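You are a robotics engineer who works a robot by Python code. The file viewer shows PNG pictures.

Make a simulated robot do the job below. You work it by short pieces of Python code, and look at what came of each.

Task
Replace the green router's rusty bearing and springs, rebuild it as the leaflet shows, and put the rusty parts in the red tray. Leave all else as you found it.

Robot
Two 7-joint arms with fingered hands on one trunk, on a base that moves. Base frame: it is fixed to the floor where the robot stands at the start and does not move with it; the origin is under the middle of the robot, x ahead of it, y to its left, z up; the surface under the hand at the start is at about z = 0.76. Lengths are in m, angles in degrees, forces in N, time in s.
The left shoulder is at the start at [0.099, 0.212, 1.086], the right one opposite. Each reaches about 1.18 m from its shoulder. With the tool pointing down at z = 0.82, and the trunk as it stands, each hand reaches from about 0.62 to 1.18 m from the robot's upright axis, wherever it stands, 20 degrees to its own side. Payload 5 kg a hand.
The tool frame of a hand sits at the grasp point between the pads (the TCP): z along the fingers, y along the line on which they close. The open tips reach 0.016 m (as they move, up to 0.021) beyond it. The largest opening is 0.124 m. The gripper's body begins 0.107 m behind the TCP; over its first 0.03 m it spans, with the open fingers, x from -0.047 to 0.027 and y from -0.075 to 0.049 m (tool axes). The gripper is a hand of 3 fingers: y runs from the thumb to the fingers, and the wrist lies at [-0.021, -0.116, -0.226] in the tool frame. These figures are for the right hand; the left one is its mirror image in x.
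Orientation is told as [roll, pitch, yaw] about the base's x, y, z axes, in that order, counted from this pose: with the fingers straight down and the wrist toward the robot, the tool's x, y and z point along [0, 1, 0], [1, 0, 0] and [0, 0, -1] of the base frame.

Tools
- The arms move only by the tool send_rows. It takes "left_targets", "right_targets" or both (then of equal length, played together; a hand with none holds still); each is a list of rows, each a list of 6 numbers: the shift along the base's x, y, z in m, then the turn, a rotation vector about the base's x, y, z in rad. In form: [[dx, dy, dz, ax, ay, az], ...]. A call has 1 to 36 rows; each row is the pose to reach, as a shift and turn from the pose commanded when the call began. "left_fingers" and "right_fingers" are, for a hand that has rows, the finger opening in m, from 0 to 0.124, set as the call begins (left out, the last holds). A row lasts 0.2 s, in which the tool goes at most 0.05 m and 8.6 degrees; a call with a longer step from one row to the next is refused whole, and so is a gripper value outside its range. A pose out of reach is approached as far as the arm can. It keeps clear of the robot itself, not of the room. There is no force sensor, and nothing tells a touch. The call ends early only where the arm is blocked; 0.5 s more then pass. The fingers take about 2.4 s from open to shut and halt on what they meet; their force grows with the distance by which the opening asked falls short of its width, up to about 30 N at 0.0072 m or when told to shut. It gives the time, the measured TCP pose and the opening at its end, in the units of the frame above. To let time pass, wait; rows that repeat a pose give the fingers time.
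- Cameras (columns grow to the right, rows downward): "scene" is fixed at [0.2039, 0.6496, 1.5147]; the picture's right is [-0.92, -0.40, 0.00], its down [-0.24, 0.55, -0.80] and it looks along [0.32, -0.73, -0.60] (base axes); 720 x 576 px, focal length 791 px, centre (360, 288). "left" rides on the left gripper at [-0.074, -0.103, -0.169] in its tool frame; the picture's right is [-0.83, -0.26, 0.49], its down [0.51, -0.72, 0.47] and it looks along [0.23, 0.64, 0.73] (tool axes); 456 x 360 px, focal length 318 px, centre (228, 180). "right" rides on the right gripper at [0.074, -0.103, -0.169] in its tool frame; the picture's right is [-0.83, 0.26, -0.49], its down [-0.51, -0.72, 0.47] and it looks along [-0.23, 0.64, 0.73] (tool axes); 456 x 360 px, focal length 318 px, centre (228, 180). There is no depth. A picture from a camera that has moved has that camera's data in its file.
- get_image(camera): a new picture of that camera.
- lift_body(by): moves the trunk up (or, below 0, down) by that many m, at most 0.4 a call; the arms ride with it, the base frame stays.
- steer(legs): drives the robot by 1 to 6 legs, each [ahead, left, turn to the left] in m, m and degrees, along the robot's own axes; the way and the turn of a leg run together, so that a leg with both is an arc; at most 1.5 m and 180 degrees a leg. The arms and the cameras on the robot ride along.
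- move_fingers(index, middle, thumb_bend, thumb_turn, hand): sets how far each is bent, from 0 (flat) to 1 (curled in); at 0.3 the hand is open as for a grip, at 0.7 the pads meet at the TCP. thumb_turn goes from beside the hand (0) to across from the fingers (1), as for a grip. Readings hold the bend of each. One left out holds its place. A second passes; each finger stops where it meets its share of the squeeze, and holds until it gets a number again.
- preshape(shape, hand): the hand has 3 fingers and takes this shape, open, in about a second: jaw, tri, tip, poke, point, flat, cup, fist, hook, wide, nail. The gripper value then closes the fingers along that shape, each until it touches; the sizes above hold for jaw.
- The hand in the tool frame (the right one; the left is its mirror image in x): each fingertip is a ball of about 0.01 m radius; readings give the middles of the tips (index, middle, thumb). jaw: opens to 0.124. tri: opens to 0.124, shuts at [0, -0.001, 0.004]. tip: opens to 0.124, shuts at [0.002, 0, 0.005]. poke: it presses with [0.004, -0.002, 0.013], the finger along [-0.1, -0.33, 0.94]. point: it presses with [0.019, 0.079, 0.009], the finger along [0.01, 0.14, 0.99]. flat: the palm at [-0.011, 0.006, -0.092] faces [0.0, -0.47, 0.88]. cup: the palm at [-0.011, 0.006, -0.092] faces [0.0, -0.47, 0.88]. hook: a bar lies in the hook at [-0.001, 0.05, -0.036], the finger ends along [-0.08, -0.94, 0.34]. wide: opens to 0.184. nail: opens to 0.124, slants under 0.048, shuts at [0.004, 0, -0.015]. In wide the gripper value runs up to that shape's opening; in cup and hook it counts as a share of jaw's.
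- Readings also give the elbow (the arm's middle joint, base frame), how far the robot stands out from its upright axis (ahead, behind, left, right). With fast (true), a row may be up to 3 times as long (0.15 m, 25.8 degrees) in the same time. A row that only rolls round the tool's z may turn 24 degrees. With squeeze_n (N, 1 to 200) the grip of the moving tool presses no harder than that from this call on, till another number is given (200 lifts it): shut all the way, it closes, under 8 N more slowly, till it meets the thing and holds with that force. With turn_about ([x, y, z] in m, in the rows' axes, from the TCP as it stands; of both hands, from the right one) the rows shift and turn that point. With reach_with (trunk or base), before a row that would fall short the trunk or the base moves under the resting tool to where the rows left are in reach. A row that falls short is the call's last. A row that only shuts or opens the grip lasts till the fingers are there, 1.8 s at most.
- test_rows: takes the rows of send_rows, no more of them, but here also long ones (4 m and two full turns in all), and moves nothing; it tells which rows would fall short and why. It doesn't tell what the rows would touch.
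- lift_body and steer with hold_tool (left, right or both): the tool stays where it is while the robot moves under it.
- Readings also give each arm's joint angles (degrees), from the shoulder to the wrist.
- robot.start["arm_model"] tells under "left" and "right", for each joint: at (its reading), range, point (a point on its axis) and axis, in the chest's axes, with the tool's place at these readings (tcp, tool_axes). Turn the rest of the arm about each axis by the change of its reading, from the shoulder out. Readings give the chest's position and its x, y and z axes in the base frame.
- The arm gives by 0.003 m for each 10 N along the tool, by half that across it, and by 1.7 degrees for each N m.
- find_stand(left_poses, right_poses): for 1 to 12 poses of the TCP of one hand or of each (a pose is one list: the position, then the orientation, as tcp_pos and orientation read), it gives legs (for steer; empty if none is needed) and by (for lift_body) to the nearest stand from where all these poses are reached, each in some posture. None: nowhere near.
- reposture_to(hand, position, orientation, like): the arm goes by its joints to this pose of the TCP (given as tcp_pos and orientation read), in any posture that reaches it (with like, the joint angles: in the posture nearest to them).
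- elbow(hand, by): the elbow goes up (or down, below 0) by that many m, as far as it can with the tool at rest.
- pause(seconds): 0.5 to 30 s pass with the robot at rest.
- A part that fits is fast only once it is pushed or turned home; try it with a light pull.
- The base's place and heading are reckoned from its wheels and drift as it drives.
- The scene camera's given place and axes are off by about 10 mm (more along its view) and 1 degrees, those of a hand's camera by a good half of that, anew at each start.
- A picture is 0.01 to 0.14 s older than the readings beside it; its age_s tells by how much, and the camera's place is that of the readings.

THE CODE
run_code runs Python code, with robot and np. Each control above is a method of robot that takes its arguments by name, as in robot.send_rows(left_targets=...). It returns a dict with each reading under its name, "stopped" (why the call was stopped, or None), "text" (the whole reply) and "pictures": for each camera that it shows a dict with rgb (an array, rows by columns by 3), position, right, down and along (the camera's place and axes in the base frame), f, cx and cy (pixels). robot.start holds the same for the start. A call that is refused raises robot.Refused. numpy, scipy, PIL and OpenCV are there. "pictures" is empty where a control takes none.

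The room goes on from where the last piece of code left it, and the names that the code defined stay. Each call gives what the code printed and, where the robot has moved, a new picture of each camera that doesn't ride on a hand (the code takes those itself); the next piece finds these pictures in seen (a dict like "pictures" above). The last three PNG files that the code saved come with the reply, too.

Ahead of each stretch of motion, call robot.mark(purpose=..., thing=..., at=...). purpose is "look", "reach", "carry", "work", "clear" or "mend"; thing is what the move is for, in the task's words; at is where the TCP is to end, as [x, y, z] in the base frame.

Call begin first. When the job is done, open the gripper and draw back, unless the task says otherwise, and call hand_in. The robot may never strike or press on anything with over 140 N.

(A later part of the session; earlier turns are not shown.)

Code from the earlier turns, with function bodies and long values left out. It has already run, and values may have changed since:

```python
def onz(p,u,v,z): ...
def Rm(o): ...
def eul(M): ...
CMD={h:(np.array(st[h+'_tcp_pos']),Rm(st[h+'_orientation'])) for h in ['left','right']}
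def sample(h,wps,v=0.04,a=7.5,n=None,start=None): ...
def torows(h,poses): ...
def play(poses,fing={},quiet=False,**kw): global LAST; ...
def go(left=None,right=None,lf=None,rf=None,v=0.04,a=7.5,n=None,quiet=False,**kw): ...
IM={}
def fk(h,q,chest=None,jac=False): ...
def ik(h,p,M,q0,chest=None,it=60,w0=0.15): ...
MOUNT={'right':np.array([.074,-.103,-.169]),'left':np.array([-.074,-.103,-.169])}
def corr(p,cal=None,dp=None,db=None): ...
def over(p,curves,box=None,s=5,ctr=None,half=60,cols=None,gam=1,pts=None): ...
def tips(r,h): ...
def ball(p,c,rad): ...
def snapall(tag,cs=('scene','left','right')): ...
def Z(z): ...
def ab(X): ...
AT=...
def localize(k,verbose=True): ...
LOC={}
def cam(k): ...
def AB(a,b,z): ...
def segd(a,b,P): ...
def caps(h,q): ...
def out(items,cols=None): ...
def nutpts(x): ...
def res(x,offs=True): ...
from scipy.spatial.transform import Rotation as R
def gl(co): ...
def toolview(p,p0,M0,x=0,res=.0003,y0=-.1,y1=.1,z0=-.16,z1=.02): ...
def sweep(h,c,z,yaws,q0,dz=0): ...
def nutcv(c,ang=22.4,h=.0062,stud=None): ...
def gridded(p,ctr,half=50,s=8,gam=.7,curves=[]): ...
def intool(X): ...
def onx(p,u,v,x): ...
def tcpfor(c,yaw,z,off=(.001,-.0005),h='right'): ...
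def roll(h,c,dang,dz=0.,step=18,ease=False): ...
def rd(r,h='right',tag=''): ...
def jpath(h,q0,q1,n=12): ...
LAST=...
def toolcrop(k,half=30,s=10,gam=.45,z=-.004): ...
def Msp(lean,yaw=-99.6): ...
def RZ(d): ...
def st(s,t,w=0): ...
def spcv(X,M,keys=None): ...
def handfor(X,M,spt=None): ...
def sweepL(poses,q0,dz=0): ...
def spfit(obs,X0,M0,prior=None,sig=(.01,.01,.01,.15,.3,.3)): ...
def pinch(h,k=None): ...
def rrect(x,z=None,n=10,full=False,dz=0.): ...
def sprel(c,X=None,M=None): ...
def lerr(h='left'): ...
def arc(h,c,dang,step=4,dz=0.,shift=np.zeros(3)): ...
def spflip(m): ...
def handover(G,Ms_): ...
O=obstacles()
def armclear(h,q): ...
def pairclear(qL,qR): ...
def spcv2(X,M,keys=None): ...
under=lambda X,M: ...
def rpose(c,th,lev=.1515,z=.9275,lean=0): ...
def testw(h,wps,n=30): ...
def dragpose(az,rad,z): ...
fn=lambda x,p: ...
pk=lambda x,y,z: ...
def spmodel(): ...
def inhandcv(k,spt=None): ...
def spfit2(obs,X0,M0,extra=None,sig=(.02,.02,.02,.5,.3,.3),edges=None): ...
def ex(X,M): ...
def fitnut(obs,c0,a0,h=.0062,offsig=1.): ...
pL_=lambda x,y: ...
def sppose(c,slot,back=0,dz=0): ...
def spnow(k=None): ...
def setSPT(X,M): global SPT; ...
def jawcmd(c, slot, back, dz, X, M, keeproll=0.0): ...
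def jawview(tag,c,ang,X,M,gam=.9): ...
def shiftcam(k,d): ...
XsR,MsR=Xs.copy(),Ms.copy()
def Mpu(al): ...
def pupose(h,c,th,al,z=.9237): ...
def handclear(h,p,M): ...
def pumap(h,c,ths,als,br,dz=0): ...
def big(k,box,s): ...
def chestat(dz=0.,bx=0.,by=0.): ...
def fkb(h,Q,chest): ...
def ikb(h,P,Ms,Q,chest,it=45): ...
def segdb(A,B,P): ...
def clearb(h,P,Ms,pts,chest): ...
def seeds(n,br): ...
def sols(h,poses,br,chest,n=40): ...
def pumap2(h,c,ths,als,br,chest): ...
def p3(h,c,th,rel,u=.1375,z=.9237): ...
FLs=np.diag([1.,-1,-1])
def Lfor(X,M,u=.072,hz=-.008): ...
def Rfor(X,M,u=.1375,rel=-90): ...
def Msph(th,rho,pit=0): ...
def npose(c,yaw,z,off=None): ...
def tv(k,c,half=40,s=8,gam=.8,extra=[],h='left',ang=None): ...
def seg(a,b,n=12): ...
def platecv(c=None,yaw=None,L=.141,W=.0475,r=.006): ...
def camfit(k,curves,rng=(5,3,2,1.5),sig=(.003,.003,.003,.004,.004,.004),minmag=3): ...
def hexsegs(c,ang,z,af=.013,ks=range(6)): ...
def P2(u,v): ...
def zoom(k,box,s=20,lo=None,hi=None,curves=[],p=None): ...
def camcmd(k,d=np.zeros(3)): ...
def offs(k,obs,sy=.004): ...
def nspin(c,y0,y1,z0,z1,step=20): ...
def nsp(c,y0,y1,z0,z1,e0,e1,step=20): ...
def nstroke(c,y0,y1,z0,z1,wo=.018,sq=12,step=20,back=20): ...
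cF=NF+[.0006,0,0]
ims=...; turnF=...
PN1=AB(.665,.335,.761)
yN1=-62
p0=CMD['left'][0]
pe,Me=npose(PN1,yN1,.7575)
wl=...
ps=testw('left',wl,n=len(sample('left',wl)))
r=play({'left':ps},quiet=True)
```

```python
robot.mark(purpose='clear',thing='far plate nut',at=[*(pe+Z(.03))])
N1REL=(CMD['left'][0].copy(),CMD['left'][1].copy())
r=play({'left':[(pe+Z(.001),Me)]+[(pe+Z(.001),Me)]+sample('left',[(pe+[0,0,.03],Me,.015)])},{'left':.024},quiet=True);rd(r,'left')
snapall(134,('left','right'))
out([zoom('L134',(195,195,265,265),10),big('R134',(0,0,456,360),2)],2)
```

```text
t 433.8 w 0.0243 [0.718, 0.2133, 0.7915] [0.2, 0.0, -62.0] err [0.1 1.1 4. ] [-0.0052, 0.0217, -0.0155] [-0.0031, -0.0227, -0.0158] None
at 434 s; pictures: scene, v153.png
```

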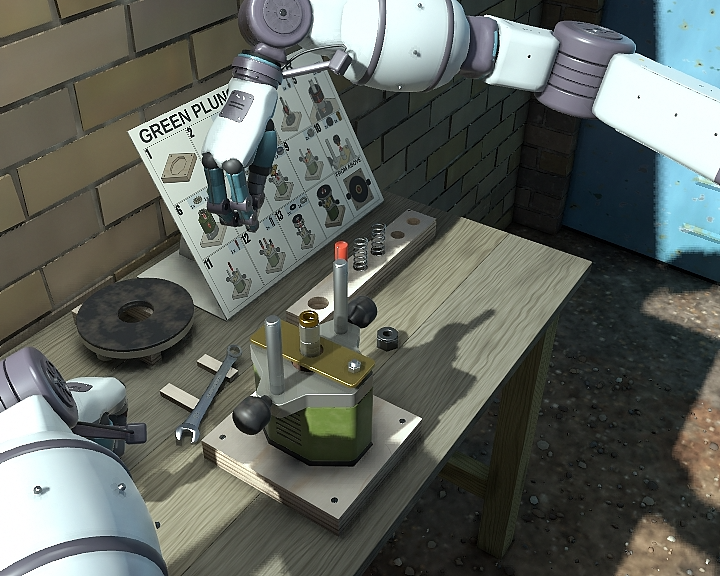

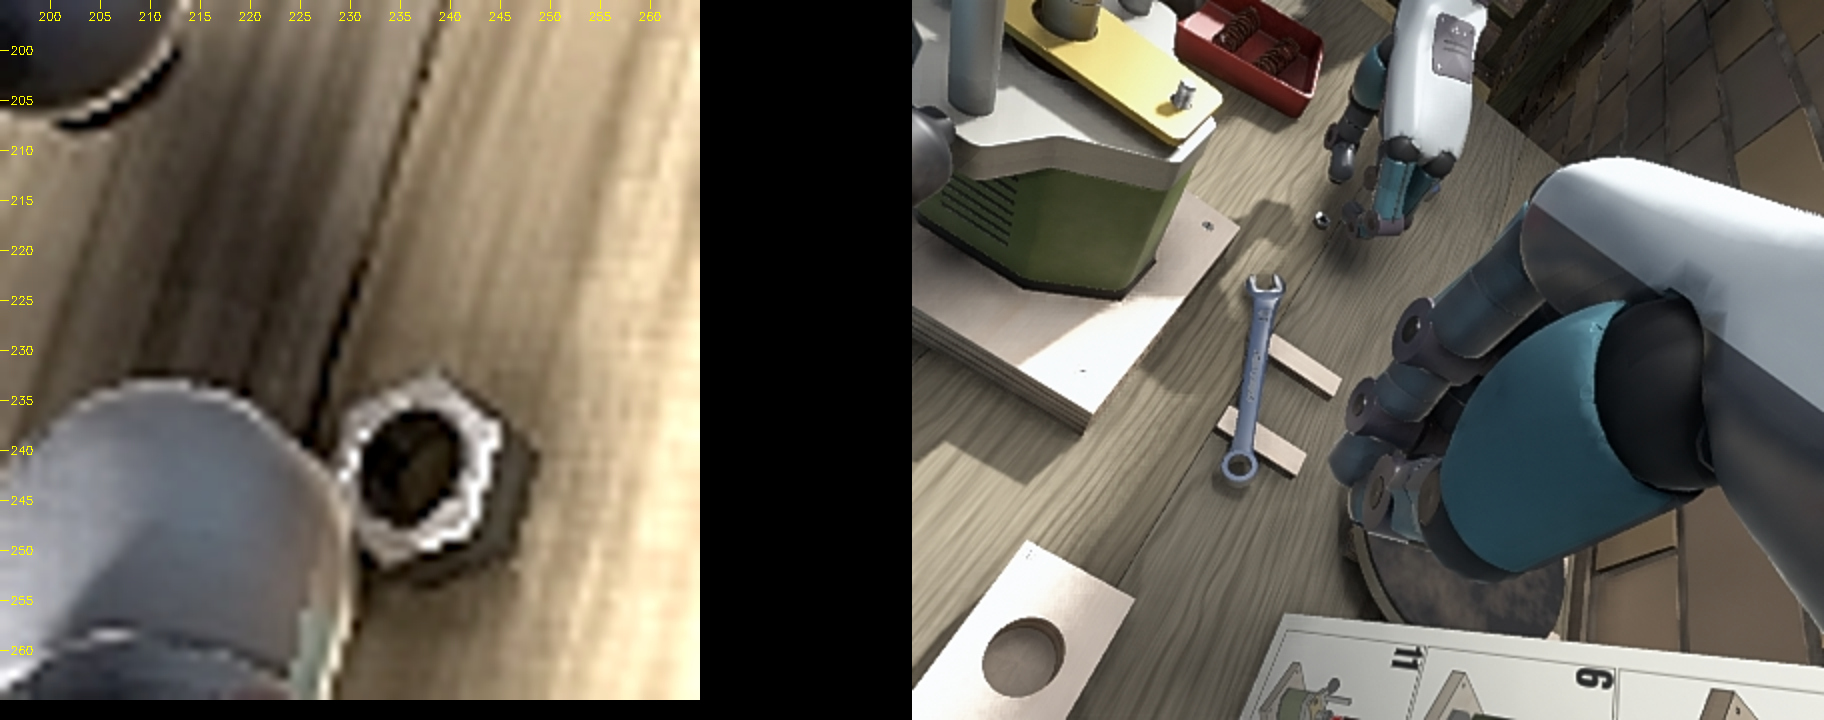

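```python
LOC['L134']=camcmd('L134',np.array([.0001,.0011,.004]))
PN1m=onz(cam('L134'),236.3,242,.7672);print('nut1',PN1m,ab(PN1m))
l=IM['L134']['last'];p0,M0=np.array(l['left_tcp_pos']),Rm(l['left_orientation'])
ims=[toolview(cam('L134'),p0,M0,x=-.006,res=.0003),toolview(cam('R134'),p0,M0,x=-.006,res=.0003)]
l=IM['R131']['last'];ims.append(toolview(cam('R131'),np.array(l['left_tcp_pos']),Rm(l['left_orientation']),x=-.006,res=.00033))
out(ims,3)
l=IM['S98']['last'];out([toolview(cam('S98'),np.array(l['right_tcp_pos']),Rm(l['right_orientation']),x=.006,res=.0003),toolview(cam('L98'),np.array(l['right_tcp_pos']),Rm(l['right_orientation']),x=.006,res=.0003)],2)
```

```text
nut1 [0.7132 0.2123 0.7672] [0.6637 0.3364 0.7672]
at 434 s; pictures: v154.png, v155.png
```

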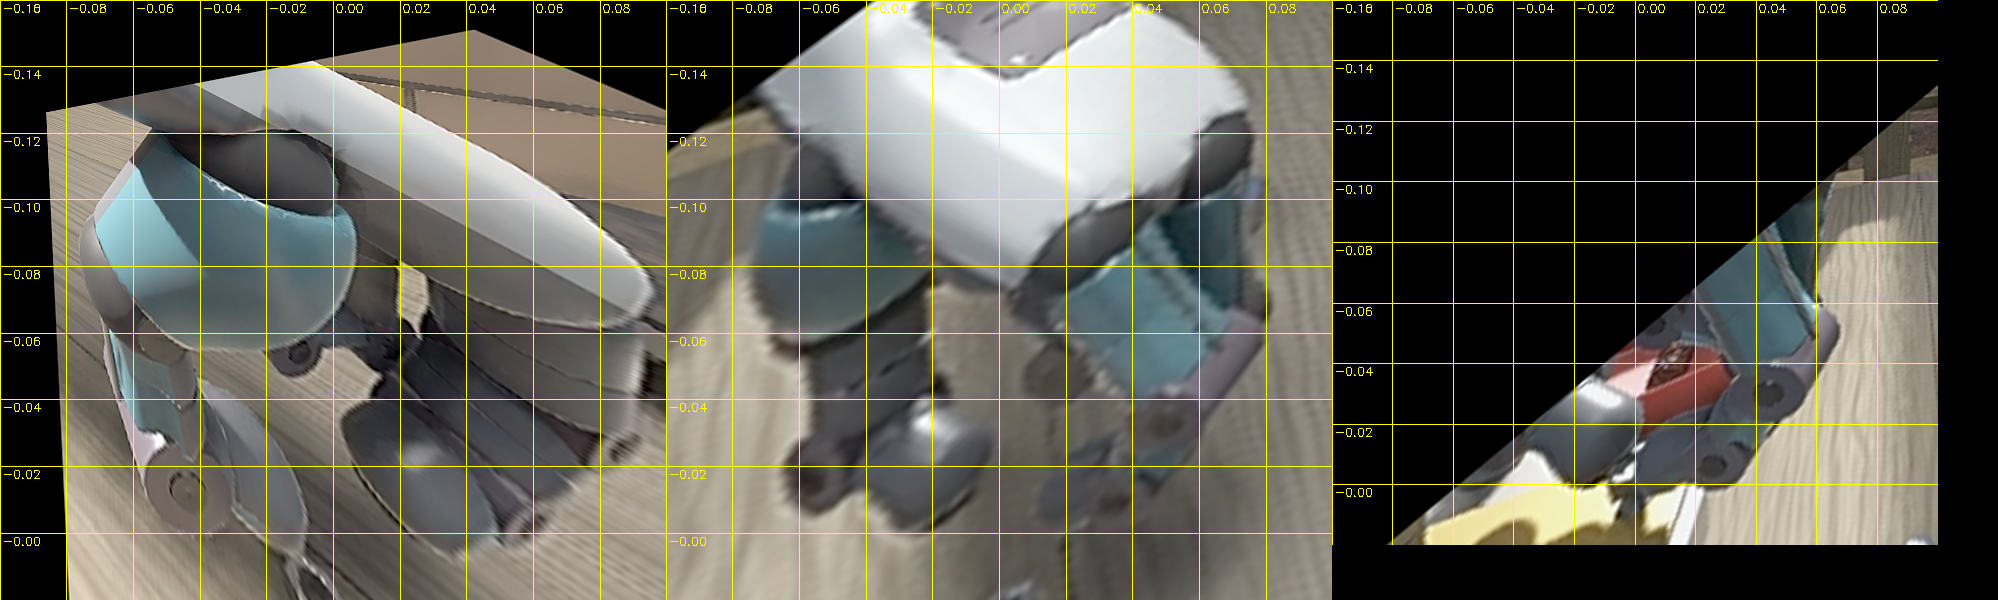

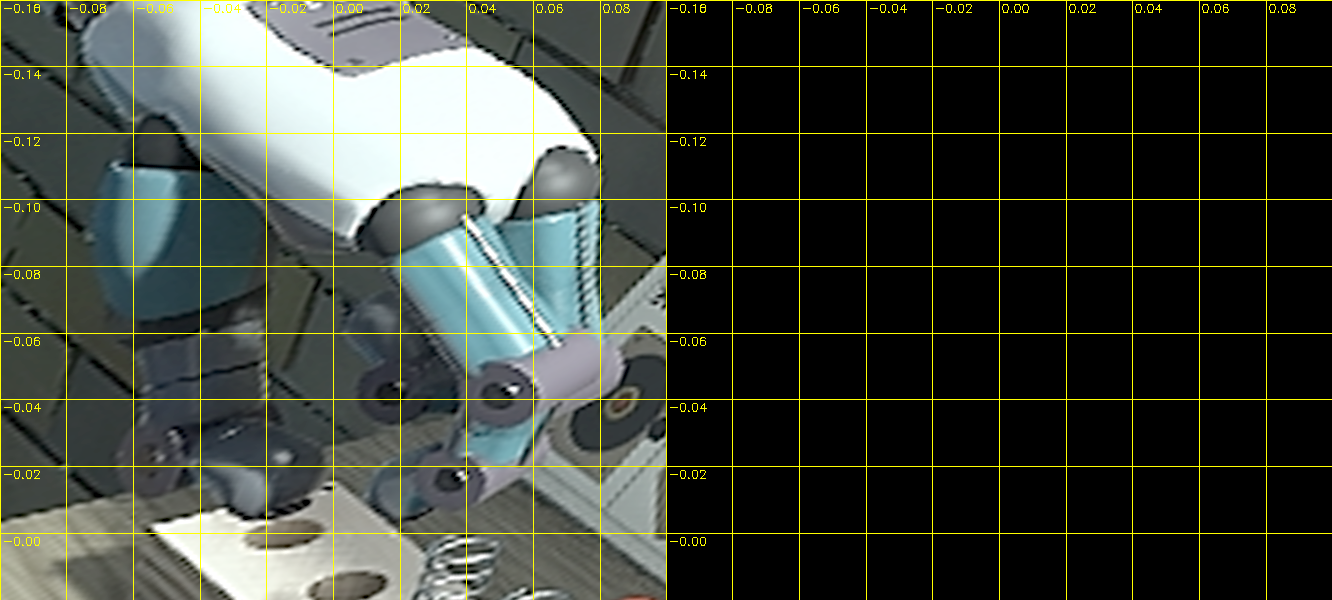

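```python
for k in('R134','L134','R124'): 
    if k in LOC: del LOC[k]
    localize(k)
jig=[seg(AB(.621,.063,.7905),AB(.621,.242,.7905)),seg(AB(.621,.242,.7905),AB(.422,.242,.7905)),seg(AB(.621,.063,.7905),AB(.422,.063,.7905))]
cv_s=spcv(XsR,MsR)+jig
snapall(134,('scene',))
out([over(cam('R134'),cv_s,box=(70,95,230,255),s=6,gam=.8),over(cam('L134'),cv_s,box=(200,0,360,160),s=6,gam=.8)],2)
out([over(cam('S134'),cv_s,box=(150,320,290,480),s=6,gam=.6),over(cam('R118'),cv_s,box=(60,160,220,345),s=5,gam=.8)],2)
```

```text
R134 6 dp [-1.7  0.2 -0. ] [0.06 0.09 0.24] sd [0.54 0.55 0.67]
L134 no matches
R124 25 dp [-1.3  0.3  1. ] [0.08 0.05 0.18] sd [0.46 0.43 0.63]
at 434 s; pictures: v156.png, v157.png
```

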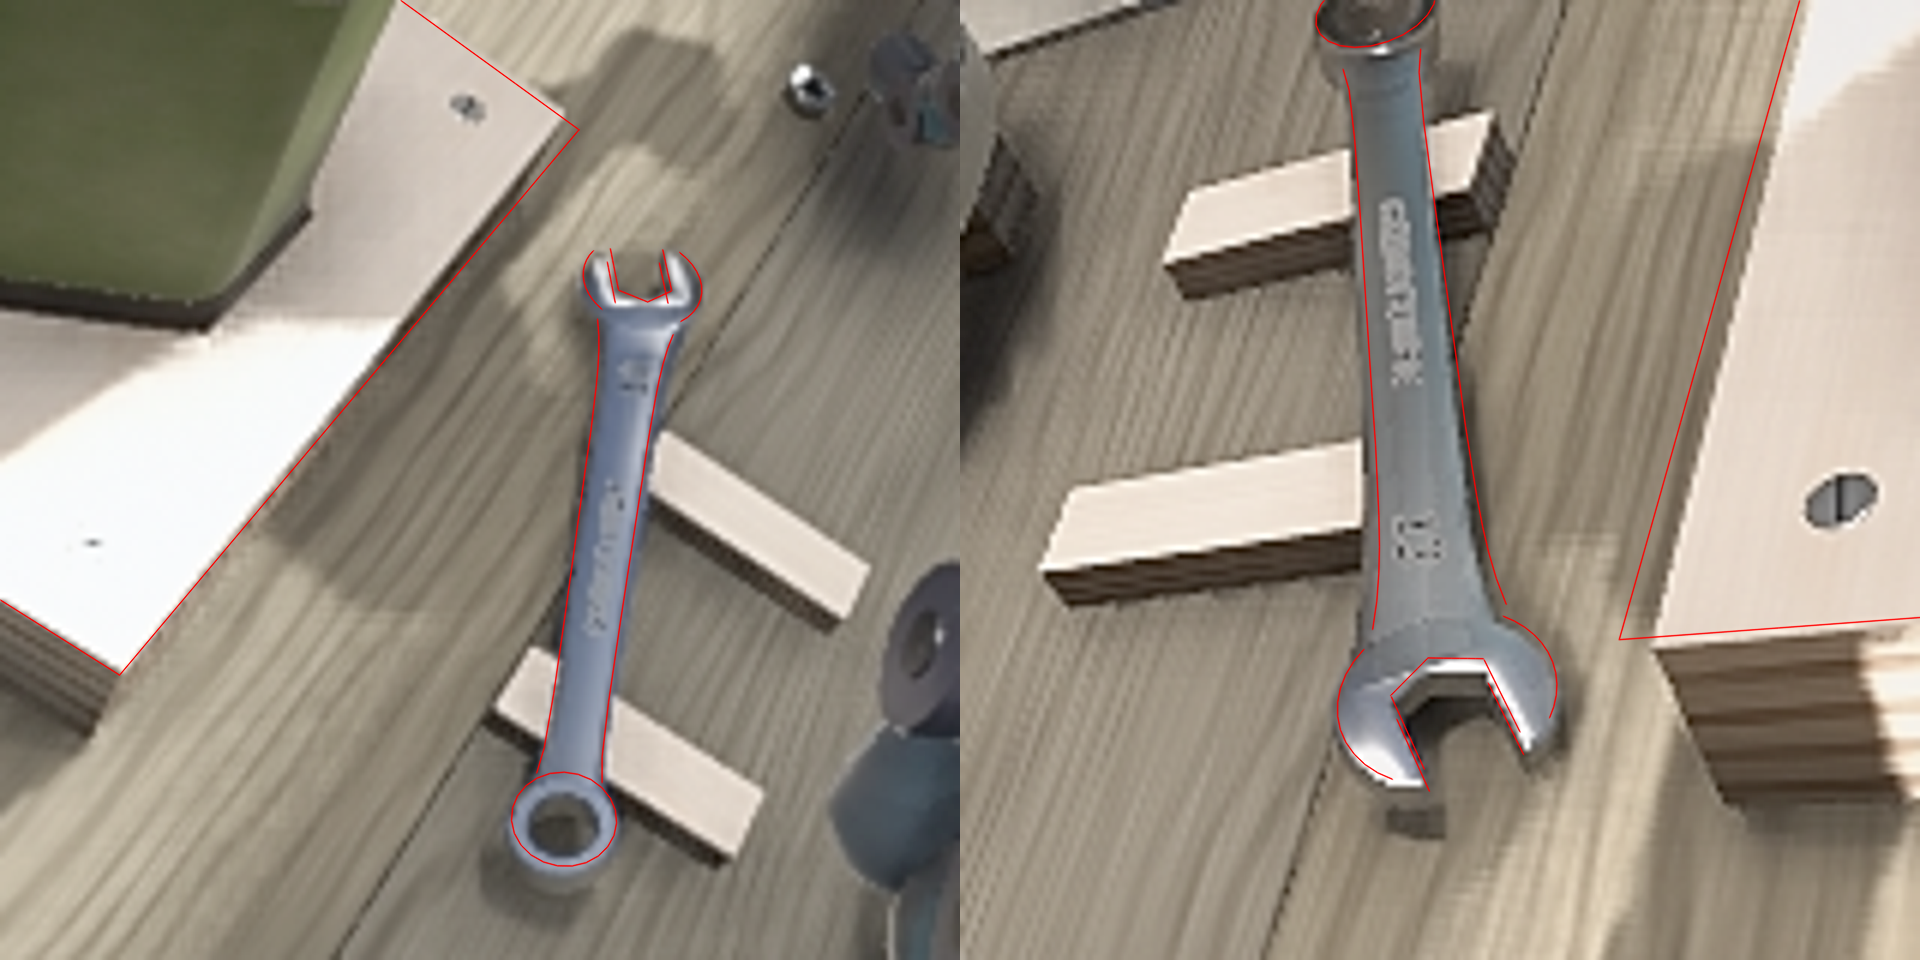

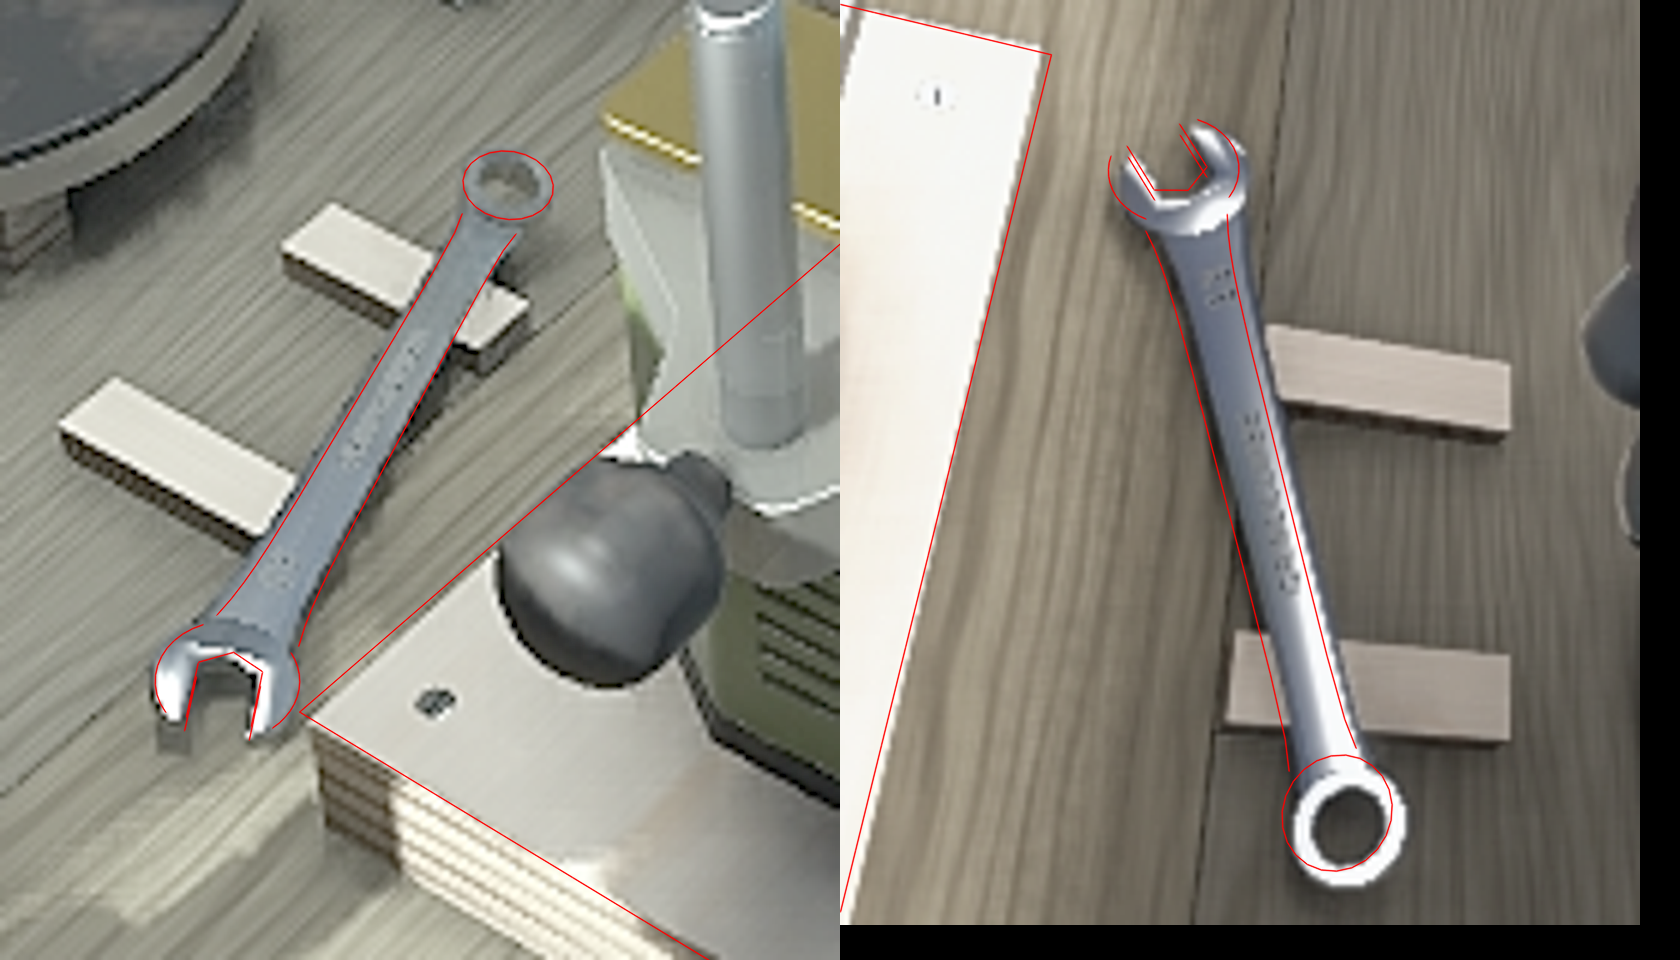

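```python
eS=R.from_matrix(MsR).as_euler('xyz',degrees=True);print(eS)
UG=.086
cS=XsR+MsR@[UG,0,-.00275];MLp=Msph(eS[2],5,eS[1])@FLs
pLp=cS-MLp@[-.004,-.001,-.0092];print(pLp.round(4),eul(MLp),ab(cS))
wl=[(np.array([.725,.17,.83]),Rm([0,0,-85])),(pLp+[.012,.03,.075],Rm([1,2,-150])),(pLp+Z(.05),MLp),(pLp+Z(.018),MLp,.02)]
ps=sample('left',wl);print(len(ps))
r_=robot.test_rows(left_targets=torows('left',ps));print(r_['text'][:1500])
q=np.array(LAST['left_joint angles']);print(q)
for p,M in ps+[(pLp,MLp)]:
    q,e=ik('left',p,M,q,it=25,w0=.05);cs=caps('left',q)
    print(q.round(0),round(e,4),{n:round(min(segd(a,b,P).min()-r for P in O.values()),3).item() for n,a,b,r in cs},round(pairclear(q,np.array(LAST['right_joint angles'])),3),fk('left',q,jac=True)[2][3].round(2))
```

```text
[ 13.6917  -3.0477 -80.7754]
[0.6993 0.0232 0.7639] [   3.0594    4.9929 -170.5089] [0.6826 0.1522 0.7729]
18
every row is in reach
left fingertips at the last pose, as now bent (base frame): [[0.674, 0.026, 0.796], [0.699, 0.015, 0.841], [0.719, 0.032, 0.801]]
[116.5  51.  -81.3  88.4 100.9 -57.1 -30.2]
[116.  49. -79.  86. 103. -60. -35.] 0.0 {'fore': 0.155, 'fore2': 0.164, 'wrist': 0.159, 'hand': 0.121, 'cam': 0.091} 0.242 [0.32 0.55 1.01]
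[116.  47. -77.  84. 106. -65. -42.] 0.0 {'fore': 0.152, 'fore2': 0.17, 'wrist': 0.169, 'hand': 0.119, 'cam': 0.102} 0.222 [0.33 0.54 1.01]
[116.  44. -75.  81. 108. -70. -49.] 0.0 {'fore': 0.148, 'fore2': 0.175, 'wrist': 0.181, 'hand': 0.111, 'cam': 0.114} 0.203 [0.34 0.52 1.01]
[116.  41. -73.  78. 110. -75. -55.] 0.0 {'fore': 0.144, 'fore2': 0.174, 'wrist': 0.189, 'hand': 0.102, 'cam': 0.123} 0.186 [0.36 0.5  1.01]
[116.  39. -73.  75. 111. -79. -61.] 0.0 {'fore': 0.136, 'fore2': 0.168, 'wrist': 0.192, 'hand': 0.092, 'cam': 0.127} 0.173 [0.37 0.49 1.01]
[116.  36. -73.  73. 112. -82. -67.] 0.0 {'fore': 0.128, 'fore2': 0.161, 'wrist': 0.195, 'hand': 0.083, 'cam': 0.132} 0.161 [0.38 0.47 1.01]
[118.  34. -75.  71. 114. -86. -73.] 0.0 {'fore': 0.121, 'fore2': 0.154, 'wrist': 0.198, 'hand': 0.076, 'cam': 0.137} 0.149 [0.39 0.45 1.01]
[119.  32. -77.  68. 116. -89. -79.] 0.0 {'fore': 0.114, 'fore2': 0.148, 'wrist': 0.197, 'hand': 0.069, 'cam': 0.143} 0.138 [0.4  0.43 1.02]
[121.  29. -81.  66. 119. -91. -86.] 0.0 {'fore': 0.109, 'fore2': 0.143, 'wrist': 0.196, 'hand': 0.062, 'cam': 0.15} 0.127 [0.42 0.42 1.04]
[124.  27. -85.  64. 121. -93. -92.] 0.0 {'fore': 0.104, 'fore2': 0.14, 'wrist': 0.193, 'hand': 0.056, 'cam': 0.157} 0.116 [0.42 0.4  1.05]
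[126.  24. -89.  61. 124. -95. -99.] 0.0 {'fore': 0.093, 'fore2': 0.133, 'wrist': 0.192, 'hand': 0.051, 'cam': 0.164} 0.105 [0.43 0.38 1.07]
[ 128.   22.  -93.   59.  127.  -97. -105.] 0.0 {'fore': 0.081, 'fore2': 0.122, 'wrist': 0.192, 'hand': 0.047, 'cam': 0.167} 0.091 [0.44 0.35 1.08]
[ 130.   19.  -98.   58.  129.  -99. -112.] 0.0 {'fore': 0.07, 'fore2': 0.111, 'wrist': 0.181, 'hand': 0.045, 'cam': 0.168} 0.078 [0.45 0.33 1.09]
[ 131.   18. -101.   58.  129.  -99. -118.] 0.0 {'fore': 0.059, 'fore2': 0.1, 'wrist': 0.162, 'hand': 0.037, 'cam': 0.163} 0.068 [0.45 0.32 1.1 ]
[ 132.   16. -103.   59.  129.  -99. -124.] 0.0 {'fore': 0.048, 'fore2': 0.09, 'wrist': 0.145, 'hand': 0.032, 'cam': 0.159} 0.054 [0.45 0.31 1.1 ]
[ 132.   15. -105.   60.  128.  -99. -128.] 0.0 {'fore': 0.038, 'fore2': 0.08, 'wrist': 0.131, 'hand': 0.03, 'cam': 0.155} 0.037 [0.45 0.3  1.11]
[ 131.   15. -105.   59.  127.  -98. -129.] 0.0 {'fore': 0.029, 'fore2': 0.071, 'wrist': 0.125, 'hand': 0.029, 'cam': 0.149} 0.038 [0.45 0.3  1.09]
[ 130.   15. -105.   59.  127.  -98. -129.] 0.0 {'fore': 0.025, 'fore2': 0.068, 'wrist': 0.122, 'hand': 0.027, 'cam': 0.147} 0.039 [0.45 0.3  1.09]
[ 129.   15. -104.   59.  126.  -97. -130.] 0.0 {'fore': 0.018, 'fore2': 0.062, 'wrist': 0.116, 'hand': 0.027, 'cam': 0.144} 0.043 [0.45 0.3  1.08]
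at 434 s; pictures: scene
```

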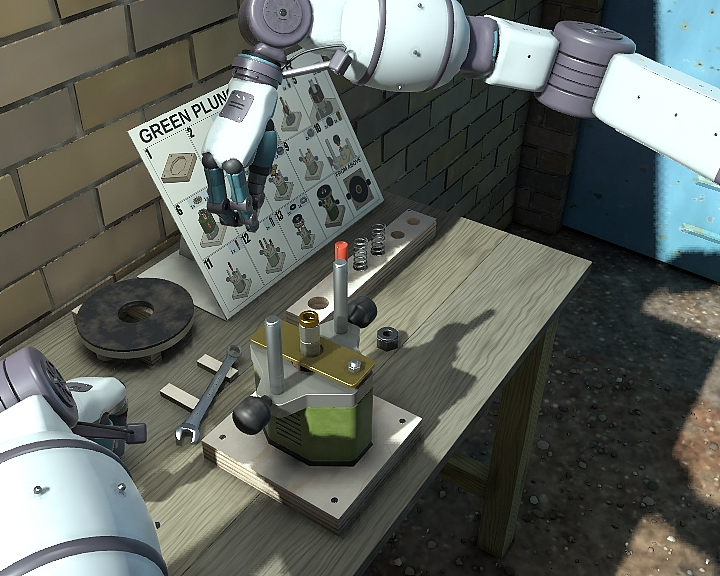

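```python
for dz in(.05,0):
    P=np.tile(pLp+Z(dz),(300,1));Ms=np.tile(MLp,(300,1,1));CH=(np.array(LAST['chest position']),np.array(LAST['chest axes']).T)
    Q,e,pts=ikb('left',P,Ms,seeds(300,-1),CH);ok=(e<.001)&(Q[:,5]<0);cl=clearb('left',P,Ms,pts,CH)
    o=np.argsort(pts[ok,3,2])[::max(1,ok.sum()//7)];print(dz);print(np.c_[pts[ok,3,2][o].round(3),cl[ok][o].round(3),Q[ok][o].round(0)])
```

```text
0.05
[[   0.999    0.009  117.      15.     -72.      60.     103.    -114.    -121.   ]
 [   1.007    0.011  118.      15.     -75.      60.     105.    -113.    -121.   ]
 [   1.031    0.018  121.      16.     -82.      60.     110.    -109.    -123.   ]
 [   1.046    0.022  123.      16.     -86.      60.     114.    -107.    -123.   ]
 [   1.061    0.027  126.      16.     -91.      60.     117.    -105.    -124.   ]
 [   1.088    0.029  130.      16.     -99.      60.     124.    -102.    -127.   ]
 [   1.124    0.029  135.      14.    -110.      60.     132.     -97.    -130.   ]
 [   1.182    0.029  143.      10.    -128.      60.     148.     -91.    -138.   ]]
0
[[   0.959   -0.013  111.      14.     -68.      59.      96.    -114.    -123.   ]
 [   0.96    -0.012  112.      14.     -69.      59.      97.    -114.    -123.   ]
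 [   0.982    0.002  115.      15.     -75.      59.     102.    -110.    -123.   ]
 [   1.01     0.009  119.      15.     -84.      59.     109.    -106.    -125.   ]
 [   1.028    0.011  122.      16.     -89.      59.     114.    -104.    -126.   ]
 [   1.056    0.015  126.      15.     -98.      59.     120.    -100.    -128.   ]
 [   1.081    0.018  129.      15.    -105.      59.     126.     -97.    -130.   ]
 [   1.144    0.027  138.      10.    -126.      59.     144.     -89.    -137.   ]]
at 434 s; pictures: none, as the robot has not moved
```

```python
robot.mark(purpose='reach',thing='spanner',at=[*pLp])
wl=[(np.array([.725,.17,.83]),Rm([0,0,-85])),(pLp+[.012,.03,.075],Rm([1,2,-150])),(pLp+Z(.05),MLp)]
r=go(left=wl,right=[([.705,-.15,.96],[0,0,85])],lf=.016,quiet=True);rd(r,'left');rd(r,'right');print(r['left_joint angles'],r['left_elbow'],r['chest position'],armclear('left',np.array(r['left_joint angles'])))
snapall(135)
out([big('L135',(0,0,456,360),2),big('R135',(0,0,456,360),2)],2)
```

```text
t 437.4 w 0.0157 [0.6983, 0.0229, 0.8165] [3.3, 5.1, -170.7] err [-1.  -0.3  2.6] [-0.0048, 0.0175, -0.0137] [-0.0026, -0.0192, -0.0152] None 
 t 437.4 w 0.0 [0.7038, -0.149, 0.9605] [-0.2, -0.1, 85.3] err [-1.2  1.   0.5] [0.0122, 0.0049, 0.0041] [-0.0004, -0.0046, 0.0015] None 
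[123.1, 16.1, -84.7, 60.2, 112.9, -108.0, -123.1] [0.4506, 0.3093, 1.042] [-0.035, 0.0003, 1.0826] 0.0218135123878071
at 437 s; pictures: scene, v158.png
```

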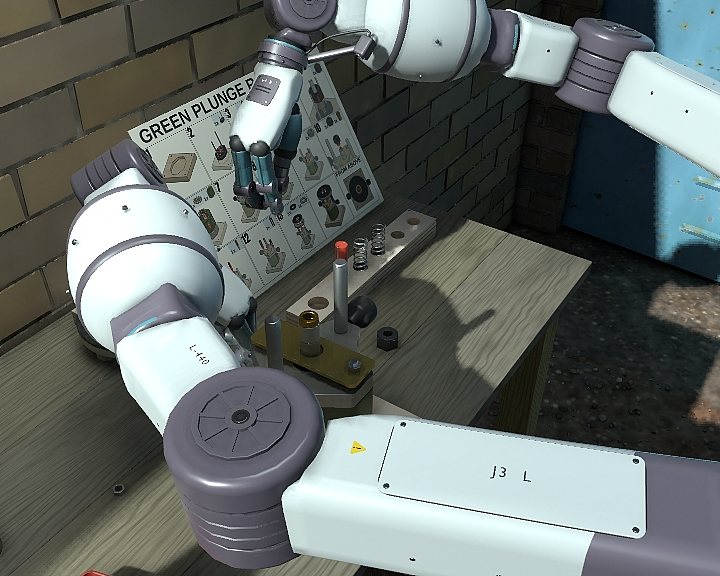

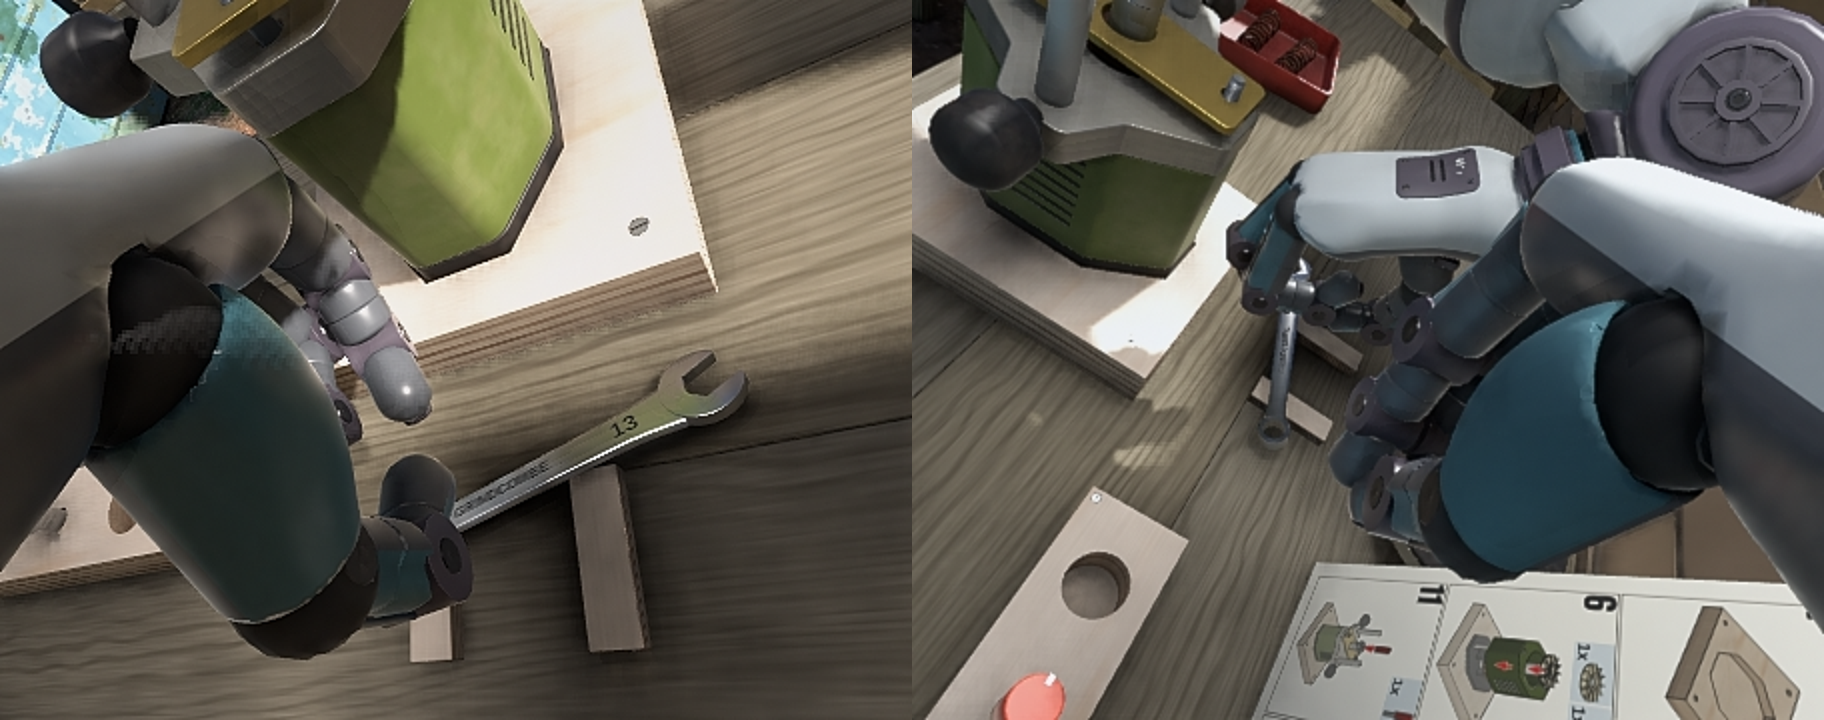

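```python
eL=np.array([-.001,-.0003,.0026])
r=go(left=[(pLp+Z(.014)-eL,MLp,.02)],quiet=True);rd(r,'left');print(r['left_elbow'],armclear('left',np.array(r['left_joint angles'])))
snapall(136)
def camread(k):
    p=IM[k];h=p['cam'];l=p['last'];pp=np.array(l[h+'_tcp_pos']);M=p['cmd'][1];A=M@AT[h];q=dict(p);q.update(position=pp+M@MOUNT[h],right=A[:,0],down=A[:,1],along=A[:,2]);return corr(q)
LOC['L136']=camread('L136');localize('R136')
T=tips(r,'left');bl=lambda k:[ball(cam(k),T[i],.01) for i in(0,2)]
out([over(cam('L136'),cv_s+bl('L136'),box=(170,110,400,260),s=7,gam=.7)]);out([over(cam('R136'),cv_s+bl('R136'),box=(140,125,250,235),s=8,gam=.7)])
```

```text
t 438.2 w 0.0157 [0.6974, 0.0242, 0.7774] [3.3, 5.0, -170.6] err [-2.9  0.7  2.1] [-0.0048, 0.0175, -0.0137] [-0.0026, -0.0192, -0.0152] None 
[0.4494, 0.3089, 1.0196] 0.011389149595480735
R136 19 dp [-0.2 -0.9  0.1] [0.21 0.05 0.19] sd [0.37 0.17 0.34]
at 438 s; pictures: scene, v159.png, v160.png
```

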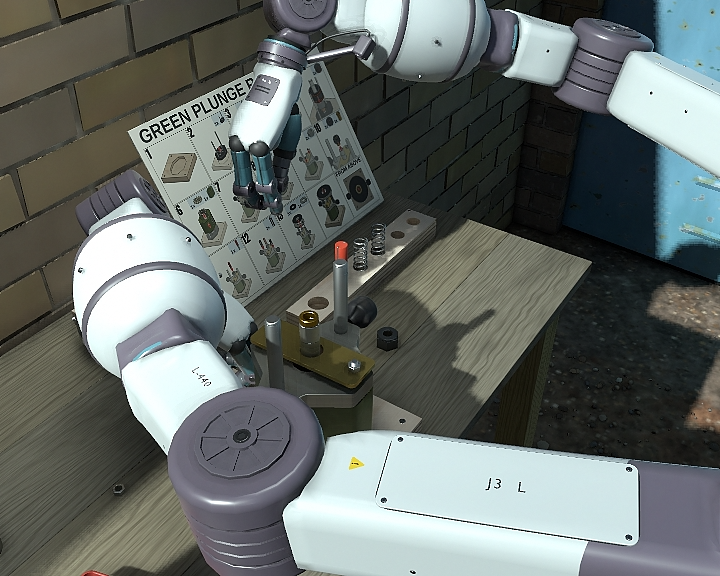

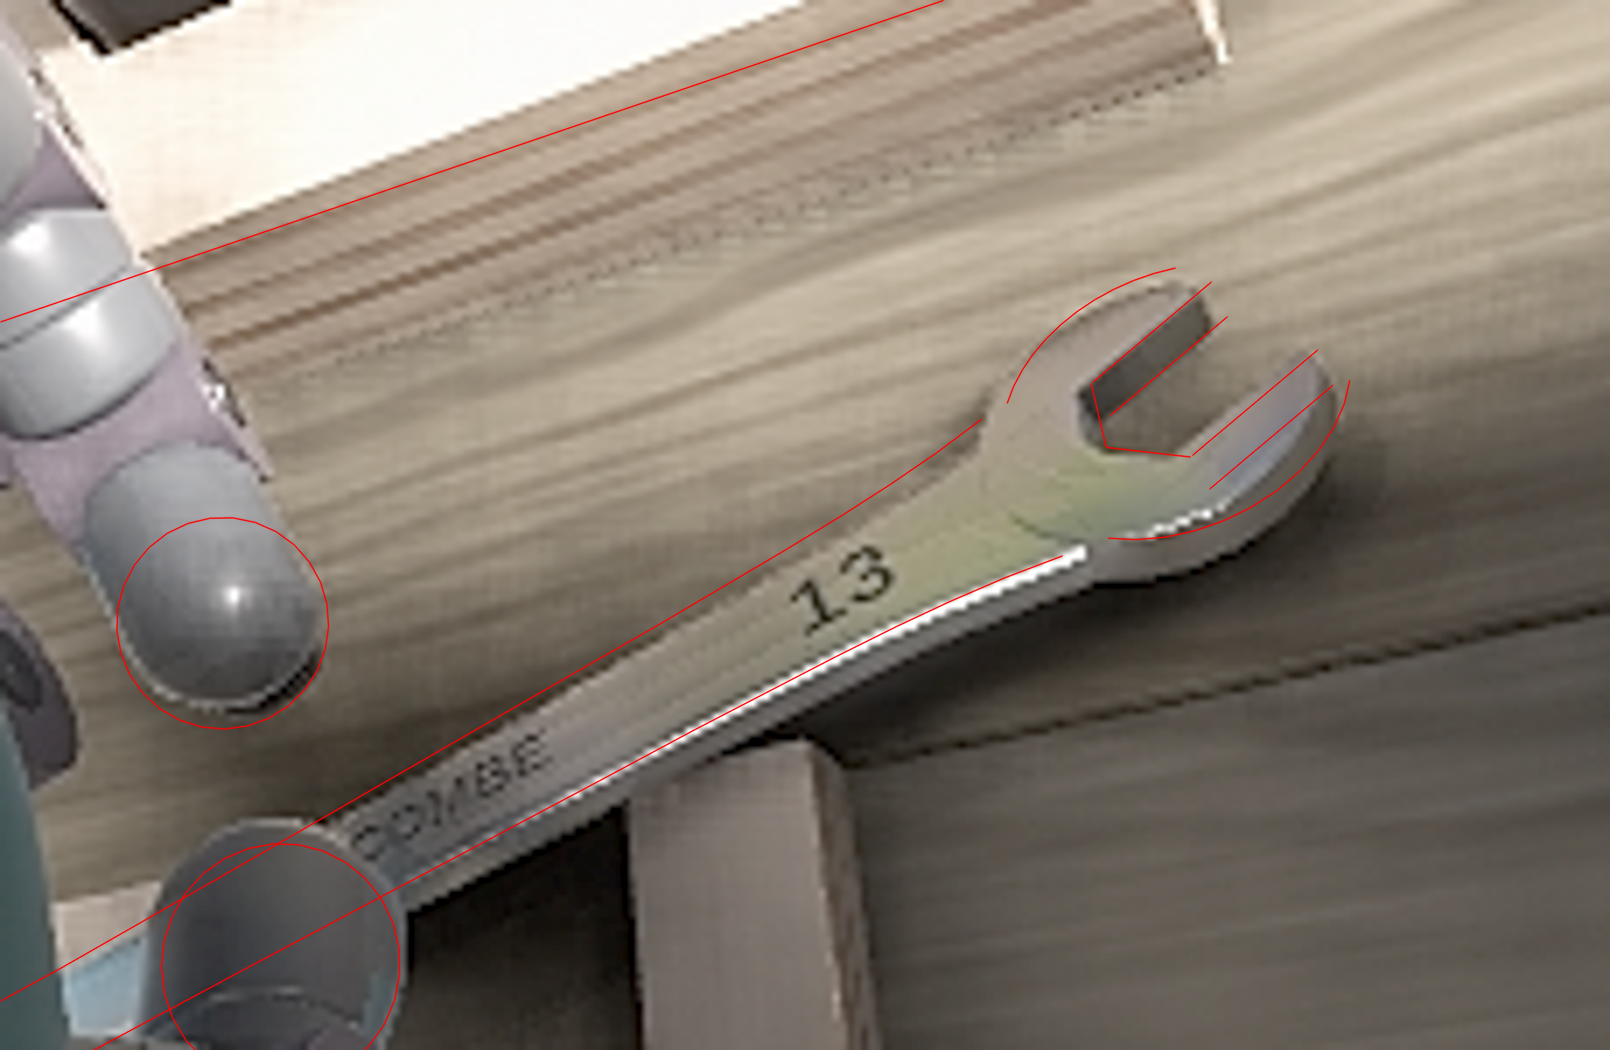

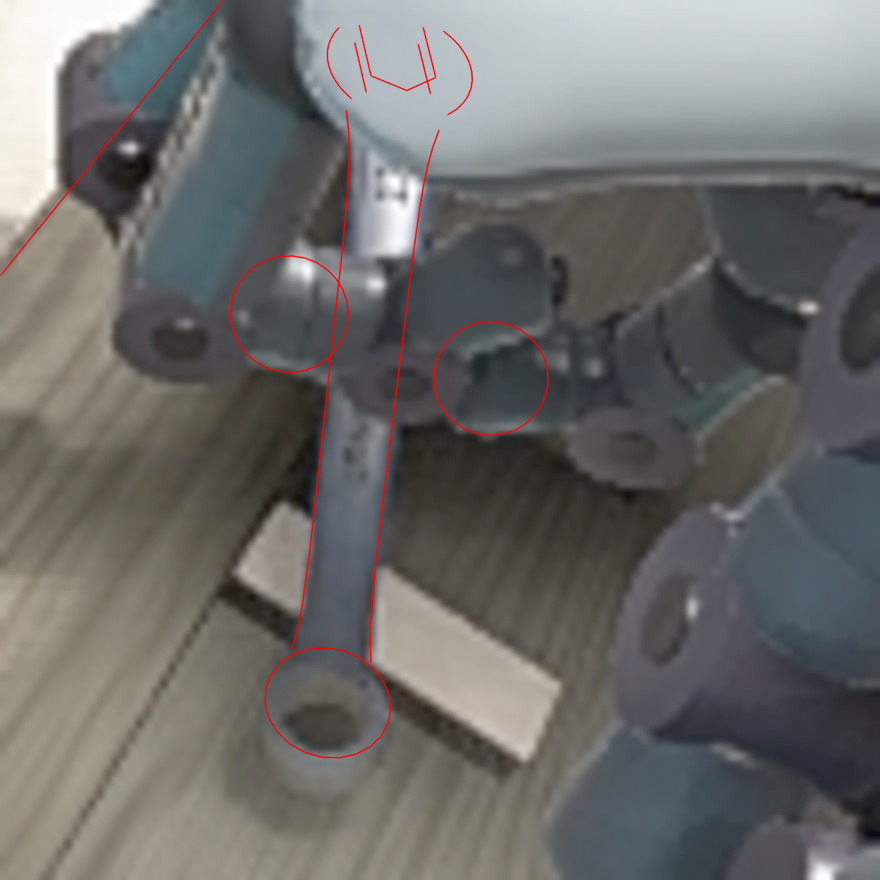

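```python
eL=np.array([-.0025,.0005,.0021])
r=go(left=[(pLp+Z(.008)-eL,MLp,.008),(pLp-eL,MLp,.006)],quiet=True);rd(r,'left');print('vs goal',((np.array(r['left_tcp_pos'])-pLp)*1e3).round(1),r['left_elbow'],r['left_fingertips'][1])
snapall(137,('left','right'))
LOC['L137']=camread('L137');localize('R137')
T=tips(r,'left');bl=lambda k:[ball(cam(k),T[i],.01) for i in(0,2)]
out([over(cam('L137'),cv_s+bl('L137'),box=(170,110,400,260),s=7,gam=.7)]);out([over(cam('R137'),cv_s+bl('R137'),box=(140,125,250,235),s=8,gam=.7)])
```

```text
t 439.3 w 0.0157 [0.6996, 0.0242, 0.7647] [3.3, 5.1, -170.6] err [-2.2  1.5  2.9] [-0.0048, 0.0175, -0.0137] [-0.0026, -0.0192, -0.0152] None 
vs goal [0.3 1.  0.8] [0.4495, 0.3048, 1.0166] [0.0124, -0.0041, -0.0574]
R137 19 dp [-0.3 -0.7  0.1] [0.15 0.04 0.17] sd [0.37 0.19 0.33]
at 439 s; pictures: scene, v161.png, v162.png
```

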